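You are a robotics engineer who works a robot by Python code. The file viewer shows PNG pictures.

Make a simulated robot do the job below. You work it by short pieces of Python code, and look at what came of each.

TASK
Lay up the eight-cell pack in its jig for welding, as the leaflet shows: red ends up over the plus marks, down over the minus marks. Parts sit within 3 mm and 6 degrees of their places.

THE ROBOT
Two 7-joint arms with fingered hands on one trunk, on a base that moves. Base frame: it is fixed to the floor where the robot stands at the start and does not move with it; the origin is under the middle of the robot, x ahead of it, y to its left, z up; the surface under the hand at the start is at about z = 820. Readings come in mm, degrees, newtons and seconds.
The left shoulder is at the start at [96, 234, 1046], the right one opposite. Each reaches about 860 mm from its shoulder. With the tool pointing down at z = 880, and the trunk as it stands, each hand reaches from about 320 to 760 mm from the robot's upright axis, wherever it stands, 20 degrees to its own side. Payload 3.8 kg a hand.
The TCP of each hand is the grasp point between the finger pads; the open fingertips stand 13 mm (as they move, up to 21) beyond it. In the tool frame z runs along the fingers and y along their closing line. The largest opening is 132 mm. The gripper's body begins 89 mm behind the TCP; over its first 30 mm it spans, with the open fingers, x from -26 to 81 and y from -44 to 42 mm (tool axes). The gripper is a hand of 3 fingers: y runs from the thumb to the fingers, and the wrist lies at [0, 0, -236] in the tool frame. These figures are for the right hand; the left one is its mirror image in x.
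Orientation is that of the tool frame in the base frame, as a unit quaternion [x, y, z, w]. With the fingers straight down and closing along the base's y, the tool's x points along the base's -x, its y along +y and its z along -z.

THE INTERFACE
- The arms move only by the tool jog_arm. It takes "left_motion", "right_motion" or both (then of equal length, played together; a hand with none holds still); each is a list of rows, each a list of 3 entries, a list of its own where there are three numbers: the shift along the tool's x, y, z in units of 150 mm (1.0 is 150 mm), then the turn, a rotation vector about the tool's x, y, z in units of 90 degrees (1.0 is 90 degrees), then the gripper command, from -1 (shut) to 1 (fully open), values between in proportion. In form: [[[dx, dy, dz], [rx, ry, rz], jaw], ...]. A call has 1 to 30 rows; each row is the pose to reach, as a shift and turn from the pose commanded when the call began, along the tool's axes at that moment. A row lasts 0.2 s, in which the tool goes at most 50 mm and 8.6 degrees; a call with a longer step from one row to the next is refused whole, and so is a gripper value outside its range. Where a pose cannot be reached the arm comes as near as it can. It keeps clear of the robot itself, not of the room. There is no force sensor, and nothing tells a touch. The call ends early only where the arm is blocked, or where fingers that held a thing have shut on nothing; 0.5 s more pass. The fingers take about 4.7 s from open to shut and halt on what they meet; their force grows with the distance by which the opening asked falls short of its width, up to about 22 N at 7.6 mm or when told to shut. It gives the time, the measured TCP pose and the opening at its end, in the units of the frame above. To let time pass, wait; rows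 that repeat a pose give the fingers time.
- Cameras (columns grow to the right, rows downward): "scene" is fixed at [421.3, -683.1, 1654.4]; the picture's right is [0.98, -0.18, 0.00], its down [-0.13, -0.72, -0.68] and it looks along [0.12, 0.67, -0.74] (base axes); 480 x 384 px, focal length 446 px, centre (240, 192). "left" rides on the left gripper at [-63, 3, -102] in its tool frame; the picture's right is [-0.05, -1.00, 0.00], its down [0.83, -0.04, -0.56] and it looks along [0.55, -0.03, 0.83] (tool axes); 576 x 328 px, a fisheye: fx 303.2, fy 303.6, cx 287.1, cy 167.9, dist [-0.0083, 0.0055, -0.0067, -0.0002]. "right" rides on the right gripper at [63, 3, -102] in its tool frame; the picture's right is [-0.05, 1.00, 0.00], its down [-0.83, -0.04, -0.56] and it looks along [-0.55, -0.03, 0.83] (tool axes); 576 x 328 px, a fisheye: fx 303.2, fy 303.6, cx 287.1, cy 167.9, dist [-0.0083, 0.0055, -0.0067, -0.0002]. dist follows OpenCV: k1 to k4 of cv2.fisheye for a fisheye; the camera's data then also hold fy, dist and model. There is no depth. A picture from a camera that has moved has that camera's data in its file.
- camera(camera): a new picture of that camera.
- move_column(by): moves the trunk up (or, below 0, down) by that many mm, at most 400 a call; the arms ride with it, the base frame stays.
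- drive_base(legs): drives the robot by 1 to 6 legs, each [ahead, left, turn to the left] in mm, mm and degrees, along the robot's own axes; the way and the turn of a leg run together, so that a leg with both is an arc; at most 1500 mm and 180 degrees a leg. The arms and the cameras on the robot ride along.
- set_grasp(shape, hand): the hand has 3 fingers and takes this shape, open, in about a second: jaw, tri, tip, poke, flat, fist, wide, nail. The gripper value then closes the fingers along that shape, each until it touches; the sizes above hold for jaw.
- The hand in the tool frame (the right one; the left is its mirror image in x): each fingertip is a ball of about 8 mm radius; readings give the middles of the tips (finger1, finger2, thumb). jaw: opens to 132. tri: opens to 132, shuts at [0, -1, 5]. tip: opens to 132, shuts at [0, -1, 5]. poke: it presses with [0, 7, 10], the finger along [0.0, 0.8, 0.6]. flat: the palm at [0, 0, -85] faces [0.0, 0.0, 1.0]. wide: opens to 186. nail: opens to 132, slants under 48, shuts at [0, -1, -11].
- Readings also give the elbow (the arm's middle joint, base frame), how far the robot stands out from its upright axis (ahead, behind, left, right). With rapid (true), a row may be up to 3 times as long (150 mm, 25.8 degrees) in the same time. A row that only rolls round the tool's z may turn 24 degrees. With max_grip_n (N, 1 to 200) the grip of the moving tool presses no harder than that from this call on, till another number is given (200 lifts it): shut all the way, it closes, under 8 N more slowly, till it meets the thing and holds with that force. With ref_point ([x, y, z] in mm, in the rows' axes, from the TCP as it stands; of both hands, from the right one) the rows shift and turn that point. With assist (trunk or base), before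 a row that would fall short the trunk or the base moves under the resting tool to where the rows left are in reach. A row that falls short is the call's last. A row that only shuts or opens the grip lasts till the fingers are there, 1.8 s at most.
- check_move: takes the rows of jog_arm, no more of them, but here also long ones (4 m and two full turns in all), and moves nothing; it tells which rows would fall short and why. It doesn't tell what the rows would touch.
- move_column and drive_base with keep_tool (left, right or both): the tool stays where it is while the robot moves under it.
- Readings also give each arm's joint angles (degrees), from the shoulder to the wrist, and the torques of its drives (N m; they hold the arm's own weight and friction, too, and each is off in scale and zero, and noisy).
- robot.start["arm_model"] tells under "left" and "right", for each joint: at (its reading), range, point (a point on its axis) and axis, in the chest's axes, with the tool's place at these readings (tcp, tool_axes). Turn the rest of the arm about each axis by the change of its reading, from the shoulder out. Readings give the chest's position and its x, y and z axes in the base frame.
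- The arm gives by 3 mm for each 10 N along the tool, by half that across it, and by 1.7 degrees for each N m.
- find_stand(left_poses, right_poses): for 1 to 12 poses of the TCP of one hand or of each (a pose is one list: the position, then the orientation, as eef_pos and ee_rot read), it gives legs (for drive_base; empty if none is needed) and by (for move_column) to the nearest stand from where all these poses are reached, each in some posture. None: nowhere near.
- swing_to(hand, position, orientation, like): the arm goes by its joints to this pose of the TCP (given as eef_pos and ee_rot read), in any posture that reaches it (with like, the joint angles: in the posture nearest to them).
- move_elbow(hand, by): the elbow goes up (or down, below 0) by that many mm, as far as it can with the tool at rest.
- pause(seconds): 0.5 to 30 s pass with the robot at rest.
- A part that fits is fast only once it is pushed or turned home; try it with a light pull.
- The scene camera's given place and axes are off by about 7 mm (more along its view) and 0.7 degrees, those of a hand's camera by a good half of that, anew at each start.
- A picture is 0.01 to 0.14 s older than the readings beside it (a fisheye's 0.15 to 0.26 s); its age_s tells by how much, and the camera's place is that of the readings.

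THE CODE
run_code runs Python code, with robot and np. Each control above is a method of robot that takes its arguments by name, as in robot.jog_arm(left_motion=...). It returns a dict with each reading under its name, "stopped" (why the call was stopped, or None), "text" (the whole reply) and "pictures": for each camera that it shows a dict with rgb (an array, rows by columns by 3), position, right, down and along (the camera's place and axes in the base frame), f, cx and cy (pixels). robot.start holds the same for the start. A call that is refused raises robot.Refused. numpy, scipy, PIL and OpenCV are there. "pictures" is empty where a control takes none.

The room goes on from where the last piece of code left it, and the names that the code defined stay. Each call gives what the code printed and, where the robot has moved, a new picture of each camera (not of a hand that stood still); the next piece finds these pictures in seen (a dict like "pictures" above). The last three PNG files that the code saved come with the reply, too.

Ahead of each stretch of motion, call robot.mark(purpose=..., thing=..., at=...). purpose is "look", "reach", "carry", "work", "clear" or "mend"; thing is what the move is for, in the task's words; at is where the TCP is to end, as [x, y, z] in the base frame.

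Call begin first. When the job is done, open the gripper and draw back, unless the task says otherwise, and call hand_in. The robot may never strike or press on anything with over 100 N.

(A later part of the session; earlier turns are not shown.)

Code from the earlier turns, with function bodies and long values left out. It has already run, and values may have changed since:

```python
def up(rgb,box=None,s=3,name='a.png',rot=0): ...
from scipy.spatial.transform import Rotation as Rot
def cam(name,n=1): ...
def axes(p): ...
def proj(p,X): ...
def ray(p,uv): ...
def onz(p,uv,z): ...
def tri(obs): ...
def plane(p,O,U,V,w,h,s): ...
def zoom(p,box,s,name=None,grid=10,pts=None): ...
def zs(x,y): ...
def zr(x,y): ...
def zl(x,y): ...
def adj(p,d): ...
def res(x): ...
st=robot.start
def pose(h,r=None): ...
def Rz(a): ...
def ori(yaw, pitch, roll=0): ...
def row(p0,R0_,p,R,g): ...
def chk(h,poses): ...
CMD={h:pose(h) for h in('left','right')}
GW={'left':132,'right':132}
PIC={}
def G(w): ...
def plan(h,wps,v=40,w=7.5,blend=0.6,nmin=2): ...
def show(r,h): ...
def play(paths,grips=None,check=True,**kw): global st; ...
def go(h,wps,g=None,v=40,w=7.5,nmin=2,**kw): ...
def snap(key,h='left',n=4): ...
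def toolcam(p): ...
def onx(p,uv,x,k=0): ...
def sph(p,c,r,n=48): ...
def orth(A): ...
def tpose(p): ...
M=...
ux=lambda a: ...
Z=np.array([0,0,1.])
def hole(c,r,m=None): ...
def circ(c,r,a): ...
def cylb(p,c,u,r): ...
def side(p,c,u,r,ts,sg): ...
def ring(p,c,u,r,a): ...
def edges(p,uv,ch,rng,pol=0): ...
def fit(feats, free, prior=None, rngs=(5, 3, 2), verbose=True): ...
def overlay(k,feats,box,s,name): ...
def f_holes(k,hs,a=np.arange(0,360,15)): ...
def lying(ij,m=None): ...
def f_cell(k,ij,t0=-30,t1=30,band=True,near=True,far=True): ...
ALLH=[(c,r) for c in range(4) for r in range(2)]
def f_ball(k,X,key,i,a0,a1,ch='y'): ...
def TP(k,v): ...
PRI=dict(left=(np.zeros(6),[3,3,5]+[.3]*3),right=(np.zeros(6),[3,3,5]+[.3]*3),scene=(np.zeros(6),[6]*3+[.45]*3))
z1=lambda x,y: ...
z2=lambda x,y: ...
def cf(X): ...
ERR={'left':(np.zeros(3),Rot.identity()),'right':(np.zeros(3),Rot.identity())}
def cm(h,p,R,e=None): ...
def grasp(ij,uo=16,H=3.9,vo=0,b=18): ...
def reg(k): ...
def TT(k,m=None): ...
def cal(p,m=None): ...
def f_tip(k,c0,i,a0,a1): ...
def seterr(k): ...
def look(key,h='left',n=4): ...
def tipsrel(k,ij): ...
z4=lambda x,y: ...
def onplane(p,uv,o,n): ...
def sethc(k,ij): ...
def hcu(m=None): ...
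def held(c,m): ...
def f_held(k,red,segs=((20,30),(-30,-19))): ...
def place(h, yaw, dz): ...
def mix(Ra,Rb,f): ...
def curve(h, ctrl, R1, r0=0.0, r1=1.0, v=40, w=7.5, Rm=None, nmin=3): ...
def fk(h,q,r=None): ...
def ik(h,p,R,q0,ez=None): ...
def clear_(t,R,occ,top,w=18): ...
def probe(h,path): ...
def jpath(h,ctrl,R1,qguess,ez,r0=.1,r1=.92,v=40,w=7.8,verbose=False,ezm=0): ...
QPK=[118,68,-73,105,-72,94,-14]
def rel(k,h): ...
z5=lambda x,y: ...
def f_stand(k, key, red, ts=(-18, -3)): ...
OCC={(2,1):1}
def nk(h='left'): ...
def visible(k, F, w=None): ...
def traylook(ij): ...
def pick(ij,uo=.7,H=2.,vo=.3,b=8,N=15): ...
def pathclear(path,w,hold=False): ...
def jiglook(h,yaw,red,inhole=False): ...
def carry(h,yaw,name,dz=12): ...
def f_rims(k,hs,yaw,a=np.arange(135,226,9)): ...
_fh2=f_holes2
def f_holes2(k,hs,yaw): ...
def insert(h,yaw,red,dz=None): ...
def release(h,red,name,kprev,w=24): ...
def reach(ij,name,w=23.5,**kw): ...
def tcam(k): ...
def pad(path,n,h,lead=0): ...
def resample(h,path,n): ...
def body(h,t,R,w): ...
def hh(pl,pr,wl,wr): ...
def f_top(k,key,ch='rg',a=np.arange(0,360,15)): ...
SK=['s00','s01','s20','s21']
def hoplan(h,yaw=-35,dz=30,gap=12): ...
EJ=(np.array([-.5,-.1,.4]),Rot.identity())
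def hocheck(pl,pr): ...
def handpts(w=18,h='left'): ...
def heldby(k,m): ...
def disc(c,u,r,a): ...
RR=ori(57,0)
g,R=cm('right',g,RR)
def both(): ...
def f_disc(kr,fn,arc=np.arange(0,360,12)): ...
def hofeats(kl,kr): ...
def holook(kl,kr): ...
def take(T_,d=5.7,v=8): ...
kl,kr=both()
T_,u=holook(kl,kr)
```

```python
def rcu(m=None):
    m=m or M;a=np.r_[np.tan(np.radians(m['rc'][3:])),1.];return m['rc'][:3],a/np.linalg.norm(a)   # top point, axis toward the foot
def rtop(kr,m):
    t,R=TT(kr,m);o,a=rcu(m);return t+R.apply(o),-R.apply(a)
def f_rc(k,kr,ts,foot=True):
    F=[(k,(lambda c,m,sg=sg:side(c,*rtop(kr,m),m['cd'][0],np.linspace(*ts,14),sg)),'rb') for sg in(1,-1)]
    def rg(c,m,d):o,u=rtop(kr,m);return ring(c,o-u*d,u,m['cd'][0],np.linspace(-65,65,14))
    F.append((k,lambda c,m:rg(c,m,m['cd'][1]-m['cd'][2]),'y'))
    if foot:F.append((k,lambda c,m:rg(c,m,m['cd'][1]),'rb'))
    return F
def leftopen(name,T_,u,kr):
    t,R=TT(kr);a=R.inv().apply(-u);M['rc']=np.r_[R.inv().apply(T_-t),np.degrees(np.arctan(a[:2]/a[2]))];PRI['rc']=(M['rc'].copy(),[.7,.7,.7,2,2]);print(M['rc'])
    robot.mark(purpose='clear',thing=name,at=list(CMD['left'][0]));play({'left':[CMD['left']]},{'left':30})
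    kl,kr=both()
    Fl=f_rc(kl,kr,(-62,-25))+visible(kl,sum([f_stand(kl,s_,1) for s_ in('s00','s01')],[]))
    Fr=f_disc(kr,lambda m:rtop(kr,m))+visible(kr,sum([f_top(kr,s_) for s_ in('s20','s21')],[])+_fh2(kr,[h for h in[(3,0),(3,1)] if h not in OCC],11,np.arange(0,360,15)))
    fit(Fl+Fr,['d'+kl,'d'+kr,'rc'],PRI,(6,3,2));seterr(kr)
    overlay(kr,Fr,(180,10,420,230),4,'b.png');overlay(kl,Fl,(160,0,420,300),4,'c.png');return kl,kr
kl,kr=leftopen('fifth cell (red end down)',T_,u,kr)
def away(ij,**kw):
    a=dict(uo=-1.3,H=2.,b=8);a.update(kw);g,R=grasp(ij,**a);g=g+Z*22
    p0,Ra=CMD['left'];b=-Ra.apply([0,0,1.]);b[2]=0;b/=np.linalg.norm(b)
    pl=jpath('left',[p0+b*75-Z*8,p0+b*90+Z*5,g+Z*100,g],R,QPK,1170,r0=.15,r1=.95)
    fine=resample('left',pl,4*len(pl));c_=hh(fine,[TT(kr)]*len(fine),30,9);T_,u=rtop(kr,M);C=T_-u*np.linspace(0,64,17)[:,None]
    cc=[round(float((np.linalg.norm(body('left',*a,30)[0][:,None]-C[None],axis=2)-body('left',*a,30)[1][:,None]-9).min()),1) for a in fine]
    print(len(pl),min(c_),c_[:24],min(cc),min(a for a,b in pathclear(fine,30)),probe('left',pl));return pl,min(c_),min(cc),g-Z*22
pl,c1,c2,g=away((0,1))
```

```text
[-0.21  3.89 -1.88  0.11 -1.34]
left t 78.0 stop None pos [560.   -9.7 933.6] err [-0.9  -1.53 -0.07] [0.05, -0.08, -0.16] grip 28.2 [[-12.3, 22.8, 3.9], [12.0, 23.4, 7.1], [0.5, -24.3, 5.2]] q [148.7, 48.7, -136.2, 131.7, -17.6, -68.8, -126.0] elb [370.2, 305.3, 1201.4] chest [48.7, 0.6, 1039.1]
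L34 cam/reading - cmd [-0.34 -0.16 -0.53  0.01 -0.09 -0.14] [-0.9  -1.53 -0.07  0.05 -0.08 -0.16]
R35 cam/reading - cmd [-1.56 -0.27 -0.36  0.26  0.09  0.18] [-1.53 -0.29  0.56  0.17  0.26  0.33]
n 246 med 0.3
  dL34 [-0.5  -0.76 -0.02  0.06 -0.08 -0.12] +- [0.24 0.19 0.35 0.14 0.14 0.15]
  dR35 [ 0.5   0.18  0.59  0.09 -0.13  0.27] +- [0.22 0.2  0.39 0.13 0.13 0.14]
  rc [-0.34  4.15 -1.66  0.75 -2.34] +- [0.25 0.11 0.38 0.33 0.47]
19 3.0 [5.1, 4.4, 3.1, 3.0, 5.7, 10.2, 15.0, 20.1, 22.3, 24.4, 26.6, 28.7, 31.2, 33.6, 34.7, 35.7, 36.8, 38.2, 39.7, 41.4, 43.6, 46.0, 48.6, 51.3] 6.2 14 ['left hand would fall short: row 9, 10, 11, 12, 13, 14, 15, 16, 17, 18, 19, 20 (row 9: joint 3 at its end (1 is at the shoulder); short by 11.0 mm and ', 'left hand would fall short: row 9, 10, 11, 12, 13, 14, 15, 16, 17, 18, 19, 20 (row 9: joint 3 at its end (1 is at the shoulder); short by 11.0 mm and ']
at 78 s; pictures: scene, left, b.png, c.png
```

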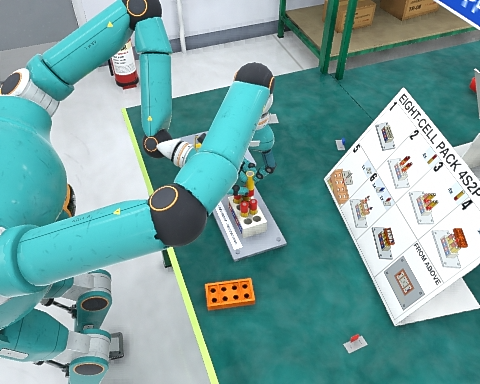

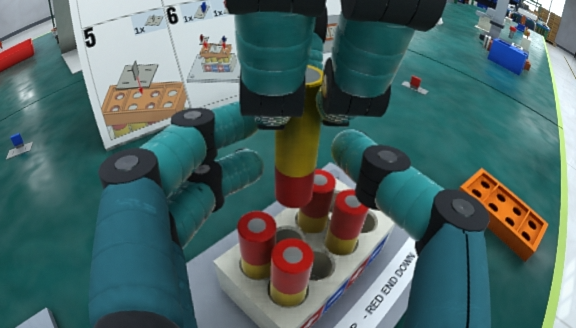

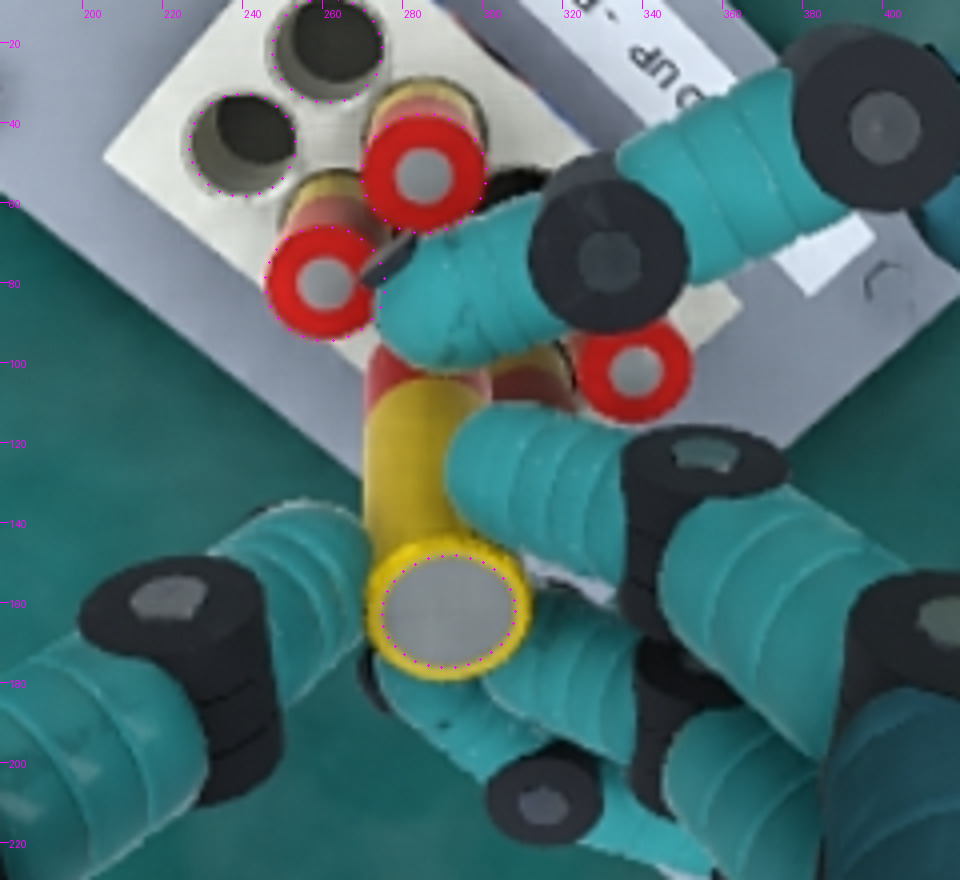

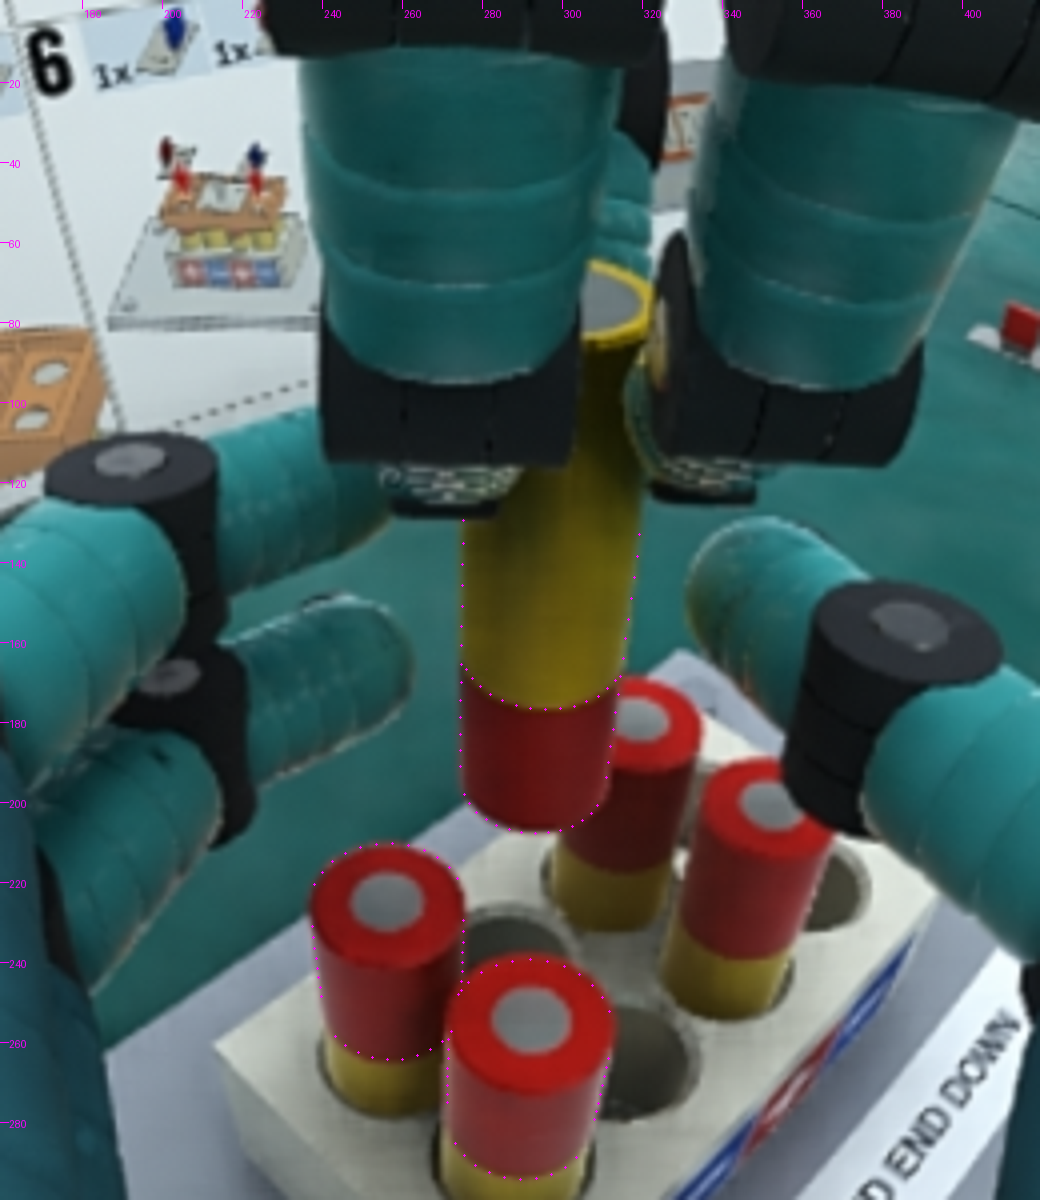

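```python
def away(ij,side_=40,back=60,r0=.125,r1=.95,ez=1150,ezm=0,up=90,**kw):
    a=dict(uo=-1.3,H=2.,b=8);a.update(kw);g,R=grasp(ij,**a);g=g+Z*22
    p0,Ra=CMD['left'];b=-Ra.apply([0,0,1.]);b[2]=0;b/=np.linalg.norm(b);l=np.cross(b,Z)
    pl=jpath('left',[p0+b*back-Z*8,p0+b*(back+15)+l*side_,g+Z*up,g],R,QPK,ez,r0=r0,r1=r1,ezm=ezm)
    fine=resample('left',pl,4*len(pl));c_=hh(fine,[TT(kr)]*len(fine),30,9);T_,u=rtop(kr,M);C=T_-u*np.linspace(0,64,17)[:,None]
    cc=[round(float((np.linalg.norm(body('left',*a,30)[0][:,None]-C[None],axis=2)-body('left',*a,30)[1][:,None]-9).min()),1) for a in fine]
    t=chk('left',pl)['text'].split('\n')[0]
    print(ij,side_,ez,ezm,len(pl),min(c_),min(cc),min(a for a,b in pathclear(fine,30)),t[:140],[x[:30] for x in probe('left',pl)]);return pl,min(c_),min(cc),g-Z*22
for ij in[(0,1),(0,2),(1,0)]:
    for sd,ez,ezm in[(20,1150,0),(20,1120,-50),(35,1150,-30)]: away(ij,sd,ez=ez,ezm=ezm)
```

```text
(0, 1) 20 1150 0 19 3.6 6.0 13 every row is in reach ['every row is in reach', 'every row is in reach']
(0, 1) 20 1120 -50 21 3.6 6.0 13 every row is in reach ['every row is in reach', 'every row is in reach']
(0, 1) 35 1150 -30 20 3.9 5.9 13 every row is in reach ['every row is in reach', 'every row is in reach']
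(0, 2) 20 1150 0 19 3.7 6.0 13 every row is in reach ['every row is in reach', 'every row is in reach']
(0, 2) 20 1120 -50 21 3.6 6.0 13 every row is in reach ['every row is in reach', 'every row is in reach']
(0, 2) 35 1150 -30 20 3.9 5.9 13 every row is in reach ['every row is in reach', 'every row is in reach']
(1, 0) 20 1150 0 18 3.8 6.0 13 every row is in reach ['every row is in reach', 'every row is in reach']
(1, 0) 20 1120 -50 19 3.8 6.0 13 every row is in reach ['every row is in reach', 'every row is in reach']
(1, 0) 35 1150 -30 19 4.0 5.9 13 every row is in reach ['every row is in reach', 'every row is in reach']
at 78 s; pictures: scene
```

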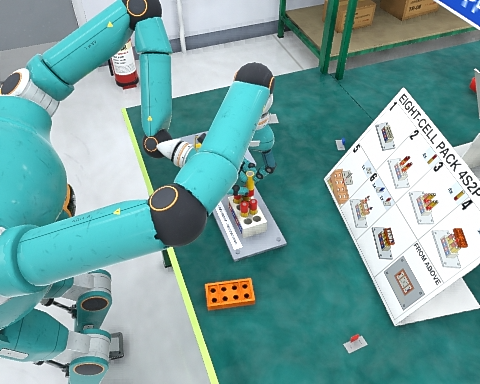

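```python
def goaway(ij,name):
    pl,c1,c2,g=away(ij,28,ezm=-20);assert c1>1.5 and c2>3
    robot.mark(purpose='reach',thing=name,at=list(g));play({'left':pl},{'left':[30]*6+[23.5]*(len(pl)-6)})
def rplace(h,dz):
    o,a=rcu();w=-RR.apply(a);ax=np.cross(w,Z);R=Rot.from_rotvec(ax/(np.linalg.norm(ax)+1e-12)*np.arccos(np.clip(w[2],-1,1)))*RR
    return hole(*h)+Z*(dz+M['cd'][1])-R.apply(o),R
def unocc(k,F,B,rad=10.5):
    c=cal(PIC[k]);B=np.array(B)-c['position'];out=[]
    for f in F:
        Y=f[1](c,M)-c['position'];L=np.linalg.norm(Y,axis=1);al=(Y/L[:,None])@B.T
        ok=np.where(~((np.sqrt(np.maximum((B**2).sum(1)[None]-al**2,0))<rad)&(al<L[:,None])).any(1))[0]
        for r in np.split(ok,np.where(np.diff(ok)>1)[0]+1):
            if len(r)>=3:out.append((k,(lambda c,m,fn=f[1],r=r:fn(c,m)[r]))+tuple(f[2:]))
    return out
def rlook(h,inhole=False):
    k=nk('right');look(k,'right');M['d'+k][:3]+=[1.3,.4,.3];o,u=rtop(k,M);Bc=[o-u*t for t in np.linspace(3,61,15)]
    Fh=unocc(k,visible(k,_fh2(k,[a for a in ALLH if a not in OCC],11,np.arange(0,360,12))),Bc+[hole(*a)+Z*t for a in OCC for t in np.linspace(2,35,9)])
    Fs=unocc(k,visible(k,sum([f_top(k,s_) for s_ in SK],[])),Bc)
    Fc=f_disc(k,lambda m:rtop(k,m))+visible(k,f_rc(k,k,(-60 if not inhole else -40,-12),not inhole))
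    PRI['rc']=(M['rc'].copy(),[.3,.3,.3,.5,.5] if not inhole else [.5,.5,1,2,2]);fit(Fh+Fs+Fc,['d'+k,'rc'],PRI,(4,2,2));seterr(k)
    o,u=rtop(k,M);f=o-u*M['cd'][1]-hole(*h);print('foot-hole',f,'tilt',np.degrees(u[:2]));overlay(k,Fh+Fs+Fc,(200,0,390,200),6,'b.png');return k,f
goaway((0,1),'sixth cell (red end down)')
robot.mark(purpose='carry',thing='fifth cell (red end down)',at=list(rplace((1,1),-9)[0]))
go('right',[cm('right',*rplace((1,1),38)),cm('right',*rplace((1,1),7))],v=10)
kr,f=rlook((1,1))
```

```text
(0, 1) 28 1150 -20 20 3.7 6.0 13 every row is in reach ['every row is in reach', 'every row is in reach']
left t 82.5 stop None pos [455.6 241.7 865.8] err [-0.34 -0.18  0.64] [-0.19, 0.16, -0.23] grip 25.1 [[-13.3, 18.8, 5.5], [11.3, 19.6, 4.5], [-1.1, -21.1, 3.7]] q [145.8, 80.3, -116.2, 111.7, -62.8, 75.9, -29.4] elb [288.0, 457.4, 1184.4] chest [48.6, 0.7, 1039.5]
right t 84.0 stop None pos [566.2 -12.4 929.1] err [-2.31  2.18 -0.43] [0.08, -0.13, -0.27] grip 8.6 [[11.4, 11.5, 5.3], [-11.6, 13.0, 5.1], [-0.4, -12.8, 4.1]] q [130.5, 40.1, -78.2, 72.2, 105.5, -94.6, -84.9] elb [408.0, -266.4, 1126.7] chest [48.6, 0.6, 1039.4]
R36 cam/reading - cmd [-1.13  1.23 -0.49  0.18 -0.1  -0.28] [-2.31  2.18 -0.43  0.08 -0.13 -0.27]
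n 197 med 0.28
  dR36 [ 0.44  1.17  0.44  0.02 -0.3  -0.04] +- [0.16 0.16 0.38 0.13 0.13 0.13]
  rc [-0.3   3.95 -1.67  1.01 -1.51] +- [0.17 0.11 0.25 0.22 0.27]
foot-hole [-0.66  1.04  6.85] tilt [ 0.67 -0.16]
at 84 s; pictures: scene, right, left, b.png
```

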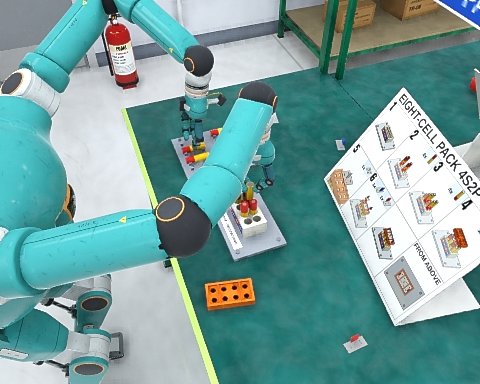

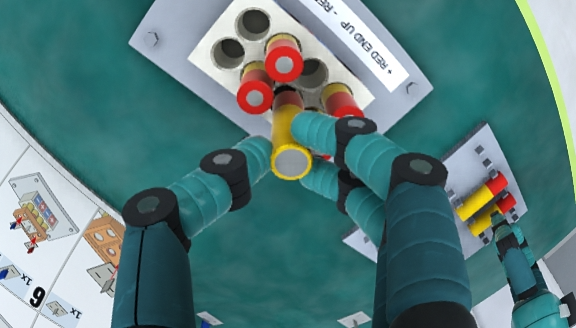

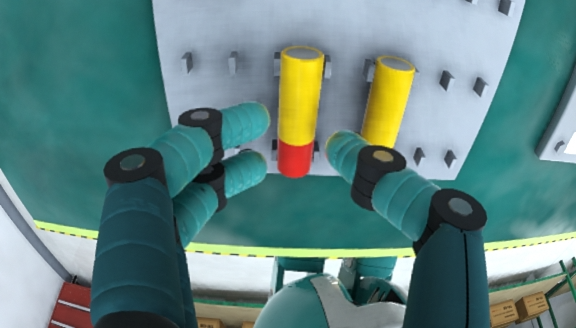

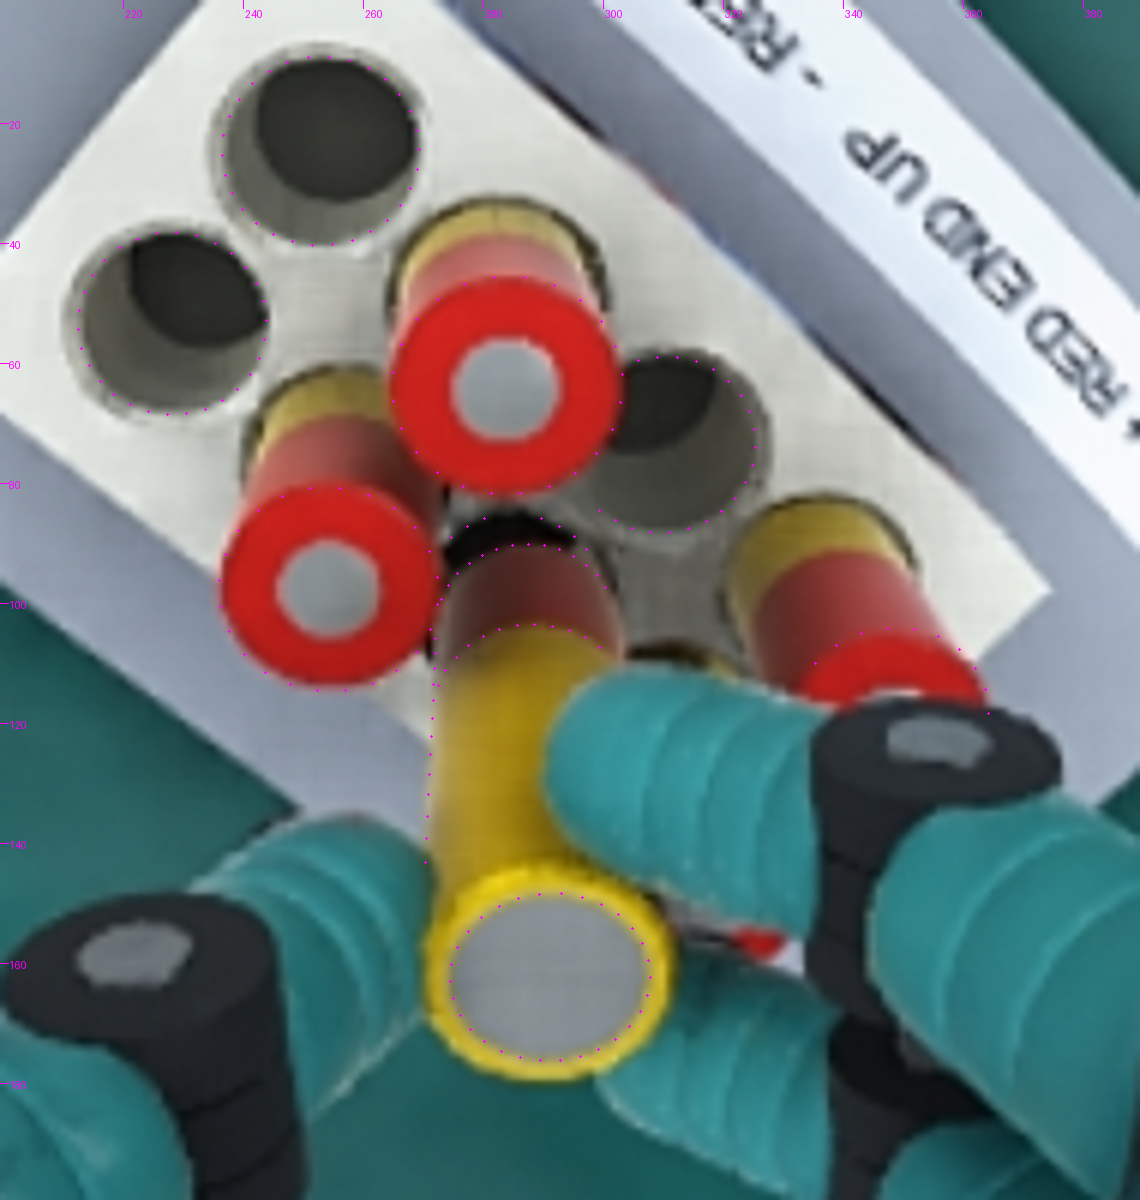

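```python
def rinsert(h):
    dz=914.8-M['rc'][2]-M['cd'][1]-M['jig'][2];print('dz',dz)
    go('right',[cm('right',*rplace(h,3)),cm('right',*rplace(h,dz))],v=5.5)
    return rlook(h,True)
kr,f=rinsert((1,1))
```

```text
dz -8.483280193554151
right t 85.2 stop None pos [568.2 -14.8 913.4] err [-0.26  0.64 -0.85] [0.15, 0.22, -0.06] grip 7.7 [[12.0, 10.3, 5.5], [-11.6, 13.0, 5.1], [-0.4, -12.8, 4.1]] q [129.0, 40.5, -78.4, 73.8, 104.2, -93.2, -84.8] elb [409.7, -270.8, 1123.3] chest [48.6, 0.6, 1039.4]
R37 cam/reading - cmd [-0.84  0.25  1.16  0.32  0.11 -0.09] [-0.26  0.64 -0.85  0.15  0.22 -0.06]
n 165 med 0.28
  dR37 [ 1.15  0.59  1.29  0.03 -0.05  0.06] +- [0.15 0.14 0.38 0.13 0.13 0.13]
  rc [-0.26  3.72 -1.76  1.06 -0.56] +- [0.34 0.11 0.55 0.47 0.41]
foot-hole [-0.31 -0.19 -7.52] tilt [ 1.07 -0.5 ]
at 85 s; pictures: scene, right, b.png
```

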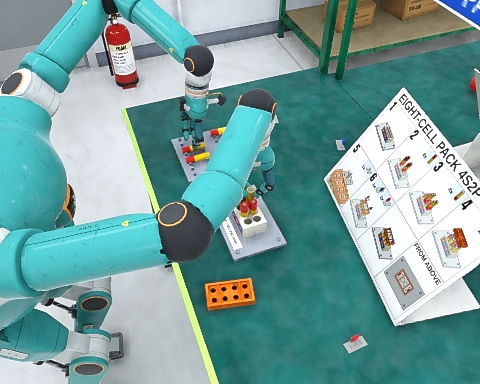

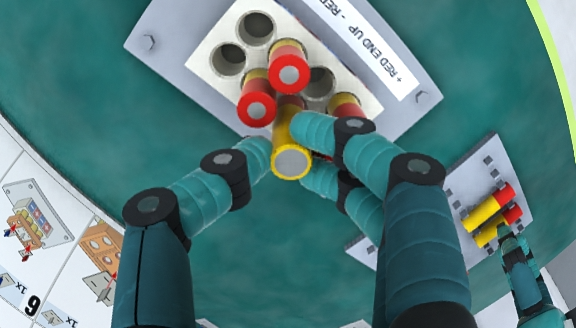

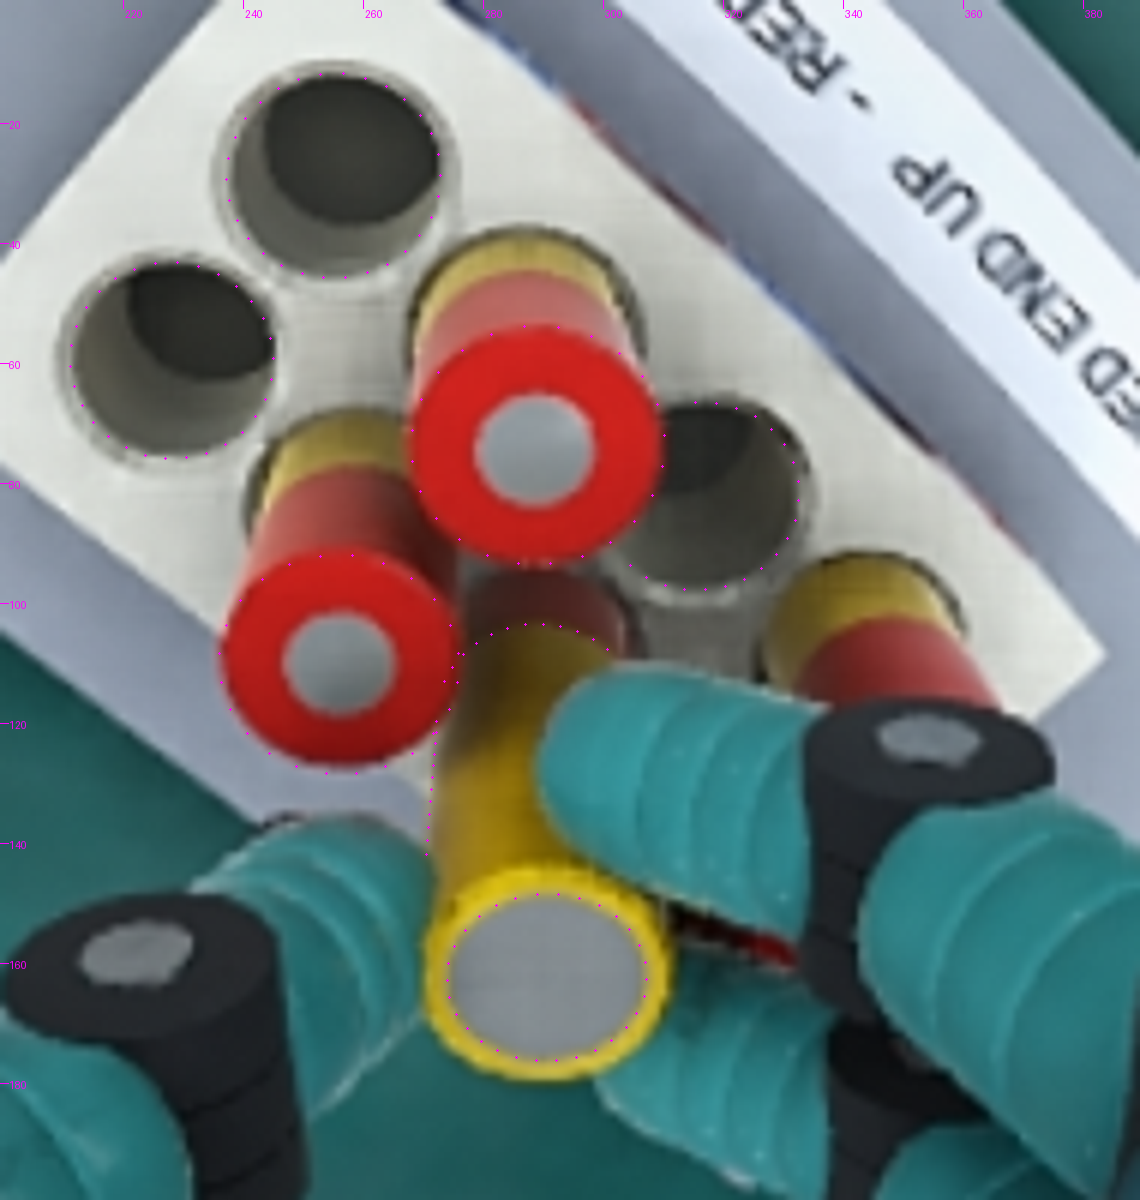

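```python
def rrelease(h,name,nxt):
    g=hole(*nxt)-RR.apply([0,2.5,0]);g[2]=1018;robot.mark(purpose='clear',thing=name,at=list(g))
    p0=CMD['right'][0];play({'right':[CMD['right']]+curve('right',[p0+Z*40,g],RR,v=35)},{'right':26});OCC[h]=-1
    return seated(h)
def seated(h):
    k=nk('right');look(k,'right');M['d'+k][:3]+=[1.3,.4,.3];key='s%d%d'%h;M[key]=hole(*h)+Z*36.8;PRI[key]=(M[key].copy(),[.4,.4,6])
    Fs=sum([f_top(k,s_) for s_ in SK],[]);fit(Fs,['d'+k],PRI,(5,2));seterr(k)
    F=f_disc(k,lambda m:(m[key],Z));fit(F,[key],PRI,(5,2));print('top-hole',M[key]-hole(*h));overlay(k,Fs+F,(200,0,390,140),6,'c.png');return k
kr=rrelease((1,1),'fifth cell (red end down)',(1,0))
assert abs(M['s11'][2]-898)<4
def pick2(ij,name):
    k=traylook(ij);e=ERR['left'][0];ERR['left']=(np.array([e[0]*.6-.2,e[1]*.5,e[2]*.25+.2]),ERR['left'][1])
    robot.mark(purpose='reach',thing=name,at=list(grasp(ij,-1.3,1.8,.2,8)[0]))
    k=pick(ij,uo=-1.3,H=1.8,vo=.2);assert 11<st['left_grip_width']<18 and M['hc'][2]<9
pick2((0,1),'sixth cell (red end down)')
pl,pr=hoplan((1,0),dz=42);hocheck(pl,pr)
```

```text
right t 87.7 stop None pos [ 545.3  -17.3 1019.1] err [-0.54  0.32  1.1 ] [0.2, 0.11, -0.03] grip 24.5 [[11.5, 21.1, 4.6], [-12.2, 21.1, 6.5], [0.6, -21.6, 5.8]] q [138.9, 41.0, -75.6, 70.8, 109.2, -103.4, -83.8] elb [391.8, -262.4, 1178.9] chest [48.5, 0.6, 1039.8]
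R38 cam/reading - cmd [-2.46  0.68  0.75  0.29  0.17  0.01] [-0.54  0.32  1.1   0.2   0.11 -0.03]
n 96 med 0.27
  dR38 [ 0.27  0.41  0.98  0.17 -0.17  0.07] +- [0.29 0.29 0.45 0.13 0.13 0.14]
n 30 med 0.19
  s11 [565.78 -11.83 896.86] +- [0.31 0.31 1.2 ]
top-hole [ 0.01  0.08 35.64]
L39 cam/reading - cmd [-0.5   0.34 -1.23 -0.22  0.23 -0.11] [ 0.46 -0.08 -0.46 -0.19  0.16 -0.23]
n 71 med 0.19
  dL39 [ 0.02  0.91 -1.16 -0.1   0.1  -0.13] +- [0.2  0.13 0.27 0.14 0.14 0.13]
n 47 med 0.11
  c01 [456.56 241.54  10.91] +- [0.17 0.1  0.26]
tips u,v,H [[12.1, 20.1, 20.4], [-12.1, 21.0, 24.9], [0.2, -19.8, 24.0]]
left t 90.0 stop None pos [455.3 240.5 843.7] err [-0.75 -1.06  0.66] [-0.28, 0.15, -0.33] grip 14.9 [[-11.8, 15.3, 4.6], [11.8, 13.6, 4.2], [-0.4, -15.1, 3.5]] q [143.1, 79.7, -116.6, 112.3, -64.8, 73.0, -28.8] elb [293.9, 455.2, 1177.6] chest [48.4, 0.5, 1039.9]
L40 cam/reading - cmd [ 0.17  0.61  1.58 -0.25  0.27 -0.25] [-0.75 -1.06  0.66 -0.28  0.15 -0.33]
n 54 med 0.31
  dL40 [ 0.11  0.39  0.11 -0.17  0.11 -0.2 ] +- [0.2  0.16 0.25 0.15 0.15 0.13]
tips u,v,H [[10.7, 15.8, 0.7], [-12.6, 14.1, 4.4], [-0.4, -14.6, 3.4]]
hc [-1.29 -0.47  6.84  0.07 -8.02]
21
[(99, 99), (95, 81), (72, 56), (49, 32), (34, 22), (28, 19), (26, 16), (25, 13), (24, 10), (17, 4), (17, 4), (17, 4)]
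[180.4, 175.4, 181.4, 179.3, 172.6, 164.7, 155.5, 144.2, 130.6, 112.8, 90.1, 68.4, 51.0, 42.3, 39.7, 40.2, 40.9, 37.9, 34.2, 27.7, 24.6]
[265.9, 247.5, 236.6, 223.9, 209.5, 193.2, 175.2, 155.3, 133.7, 110.5, 86.2, 61.9, 39.5, 22.4, 13.5, 13.5, 17.7, 17.3, 18.4, 11.7, 9.5]
left hand would fall short: row 18, 19, 20, 21, 22 (row 18: joint 5 at its end (1 is at the shoulder); short by 3.0 mm and 3.0 degrees; another posture of the arm reaches the last pose; with assist the robot looks for a place from which the rows are in reach)
left fingertips at the last pose, as now bent (base frame): [[552.0, -4.0, 946.0], [549.0, -3.0, 923.0], [532.0, -27.0, 935.0]]
right fingertips at the last pose, as now bent (base frame): [[521.0, -17.0, 959.0], [534.0, 4.0, 958.0], [563.0, -30.0, 959.0]]
at 90 s; pictures: scene, right, left, c.png, a.png
```

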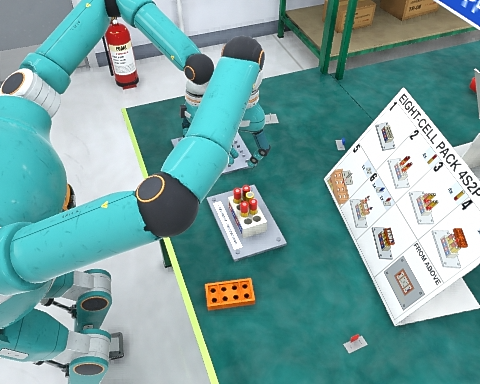

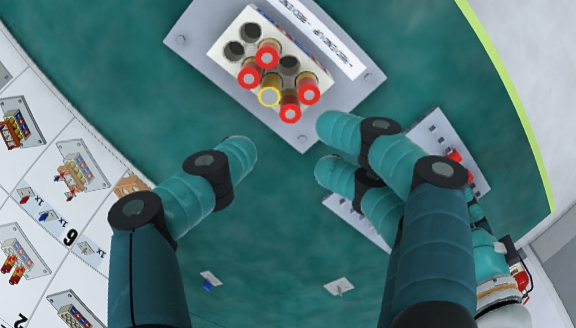

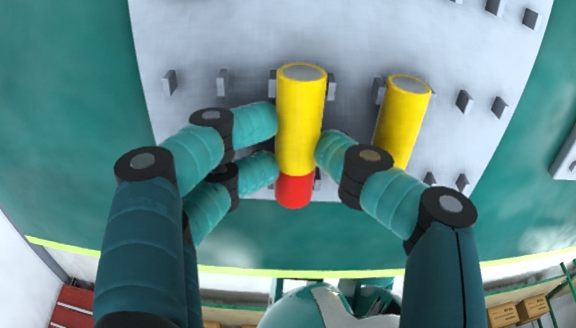

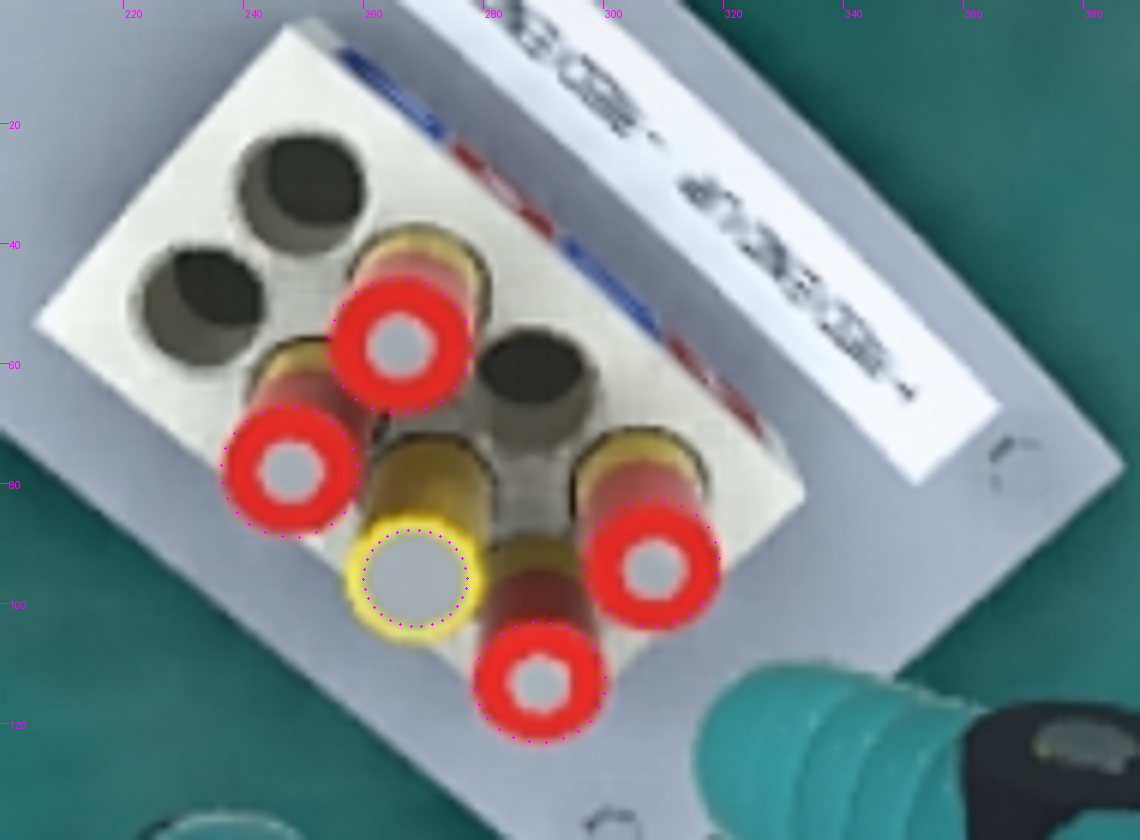

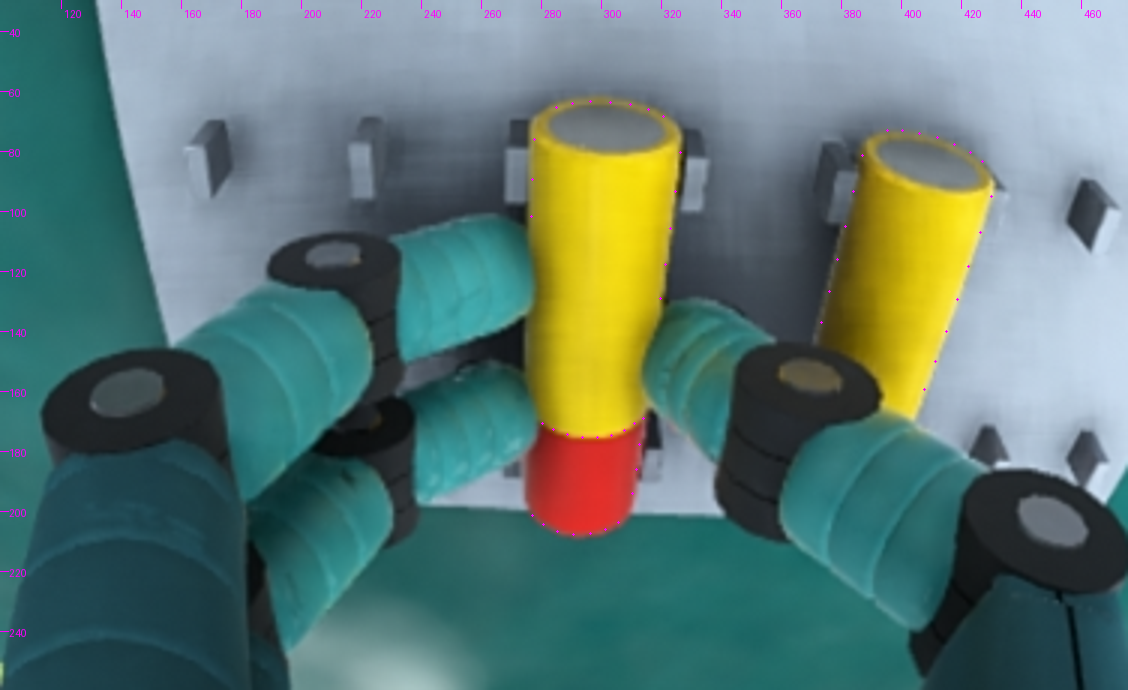

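```python
def hoplan(h,yaw=-35,dz=42,gap=12,ezm=0,fw=0):
    p0=CMD['left'][0];g,R=cm('left',*place(h,yaw,dz),e=EJ)
    pl=jpath('left',[p0+Z*110,g+Z*30+[fw,0,0],g],R,[145,50,-127,126,-35,-65,-110],1170,ezm=ezm)
    gr=hole(*h)+Z*(dz+63.7+13+gap)-RR.apply([0,3.2,0]);gr,Rr=cm('right',gr,RR)
    pr=plan('right',[(gr,Rr)],v=10);n=len(pl)+2;pr=pad(pr,n,'right',n-len(pr));pl=pad(pl,n,'left')
    o,u=hcu();ct=[round(float((np.linalg.norm(body('right',*b,25)[0]-(a[0]+a[1].apply(o+u*27)),axis=1)).min()-15),1) for a,b in zip(pl,pr)]
    pc=pathclear(pl,14,True);ok=min(ct)>3 and min(hh(pl,pr,14,25))>8 and min(min(a) for a in pc)>=2
    pb=probe('left',pl);flip='every' in pb[0] and 'every' not in pb[1] and '7' in pb[1].split('joint')[-1][:12]
    print(ezm,fw,n,min(ct),min(hh(pl,pr,14,25)),min(min(a) for a in pc),flip,[x[:90] for x in pb])
    return pl,pr,ok and flip
res_={(e,f):hoplan((1,0),ezm=e,fw=f) for f in(0,20) for e in(-90,-60,-30,0,30)}
```

```text
-90 0 23 12.9 24.5 4 True ['every row is in reach', 'left hand would fall short: row 24 (row 24: joint 3, 7 at its end (1 is at the shoulder); ']
-60 0 23 12.9 24.5 4 True ['every row is in reach', 'left hand would fall short: row 24 (row 24: joint 3, 7 at its end (1 is at the shoulder); ']
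-30 0 22 12.9 24.5 4 True ['every row is in reach', 'left hand would fall short: row 23 (row 23: joint 3, 7 at its end (1 is at the shoulder); ']
0 0 21 12.9 24.5 4 False ['left hand would fall short: row 18, 19, 20, 21, 22 (row 18: joint 5 at its end (1 is at th', 'left hand would fall short: row 18, 19, 20, 21, 22 (row 18: joint 5 at its end (1 is at th']
30 0 20 12.9 24.5 4 False ['left hand would fall short: row 17, 18, 19, 20, 21 (row 17: joint 5 at its end (1 is at th', 'left hand would fall short: row 17, 18, 19, 20, 21 (row 17: joint 5 at its end (1 is at th']
-90 20 23 12.9 24.5 4 True ['every row is in reach', 'left hand would fall short: row 24 (row 24: joint 3, 7 at its end (1 is at the shoulder); ']
-60 20 23 12.9 24.5 4 True ['every row is in reach', 'left hand would fall short: row 24 (row 24: joint 3, 7 at its end (1 is at the shoulder); ']
-30 20 22 12.9 24.5 4 True ['every row is in reach', 'left hand would fall short: row 23 (row 23: joint 3, 7 at its end (1 is at the shoulder); ']
0 20 21 12.9 24.5 4 False ['left hand would fall short: row 18, 19, 20, 21, 22 (row 18: joint 5 at its end (1 is at th', 'left hand would fall short: row 18, 19, 20, 21, 22 (row 18: joint 5 at its end (1 is at th']
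30 20 20 12.9 24.5 4 False ['left hand would fall short: row 17, 18, 19, 20, 21 (row 17: joint 5 at its end (1 is at th', 'left hand would fall short: row 17, 18, 19, 20, 21 (row 17: joint 5 at its end (1 is at th']
at 90 s; pictures: scene
```

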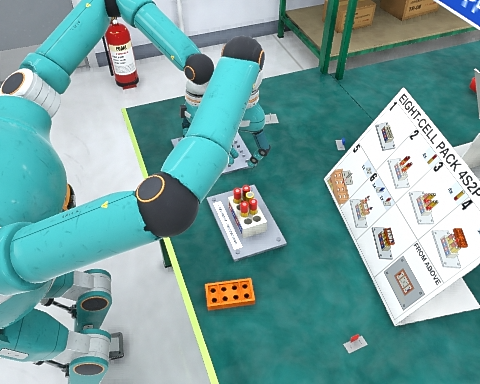

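```python
pl,pr,ok=res_[(-60,0)];assert ok and hocheck(pl,pr)
robot.mark(purpose='carry',thing='sixth cell (red end down)',at=list(pl[-1][0]))
play({'left':pl,'right':pr})
def hofeats(kl,kr):
    Fl=f_held(kl,-1,((-30,-19),))[:-1]+visible(kl,sum([f_stand(kl,s_,1) for s_ in('s00','s01')],[]))
    if CMD['right'][0][2]>980:Fl+=f_held(kl,-1,((16,27),))[:2]
    def top(m):o,u=heldby(kl,m);return o+u*m['cd'][1]/2,u
    X,r=body('left',*TT(kl),13);o,u=heldby(kl,M)
    Fr=f_disc(kr,top)+unocc(kr,visible(kr,sum([f_top(kr,s_) for s_ in SK],[])+_fh2(kr,[h for h in[(3,0),(3,1)] if h not in OCC],11,np.arange(0,360,15))),np.r_[X[:126],[o+u*t for t in np.linspace(-30,30,13)]],12)
    return Fl,Fr,top
def both():
    kl=nk();look(kl);kr=nk('right');look(kr,'right');M['d'+kr][:3]+=[1.3,.4,.3];return kl,kr
PRI['hc']=(M['hc'].copy(),[.7,.7,.7,.7,.7]);kl,kr=both();T_,u=holook(kl,kr)
```

```text
every row is in reach
left fingertips at the last pose, as now bent (base frame): [[552.0, -4.0, 946.0], [549.0, -3.0, 923.0], [532.0, -27.0, 935.0]]
right fingertips at the last pose, as now bent (base frame): [[521.0, -17.0, 959.0], [534.0, 3.0, 958.0], [564.0, -30.0, 959.0]]
left t 95.0 stop None pos [538.2 -12.8 935.2] err [-0.61 -1.01  0.84] [0.03, 0.24, 0.01] grip 14.1 [[-11.9, 14.2, 5.6], [11.8, 13.6, 4.2], [0.2, -14.4, 4.0]] q [136.4, 56.6, -120.5, 136.3, -14.1, -68.8, -142.8] elb [378.2, 358.2, 1154.1] chest [48.6, 0.5, 1039.0]
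right t 95.0 stop None pos [546.1 -19.  991. ] err [-0.05 -0.59  0.06] [0.27, -0.12, 0.05] grip 24.5 [[11.5, 21.1, 4.6], [-12.2, 21.1, 6.5], [0.6, -21.6, 5.8]] q [136.0, 41.8, -75.9, 74.5, 107.7, -100.7, -82.2] elb [394.5, -271.1, 1163.2] chest [48.6, 0.5, 1039.0]
L41 cam/reading - cmd [-1.24  0.49 -0.87  0.09  0.31 -0.  ] [-0.61 -1.01  0.84  0.03  0.24  0.01]
R42 cam/reading - cmd [-1.12  0.37 -0.29  0.4  -0.09  0.08] [-0.05 -0.59  0.06  0.27 -0.12  0.05]
n 228 med 0.3
  dL41 [-1.15 -0.04 -0.53  0.03  0.24  0.01] +- [0.25 0.19 0.38 0.14 0.13 0.15]
  dR42 [ 0.54 -0.06  0.26  0.2  -0.3   0.14] +- [0.25 0.25 0.44 0.12 0.12 0.14]
  hc [-1.4  -0.58  6.58  0.34 -7.79] +- [0.31 0.12 0.34 0.27 0.41]
top in right tool [-0.    4.29 25.06] axis [0.58 0.05]
at 95 s; pictures: scene, right, left, b.png, a.png
```

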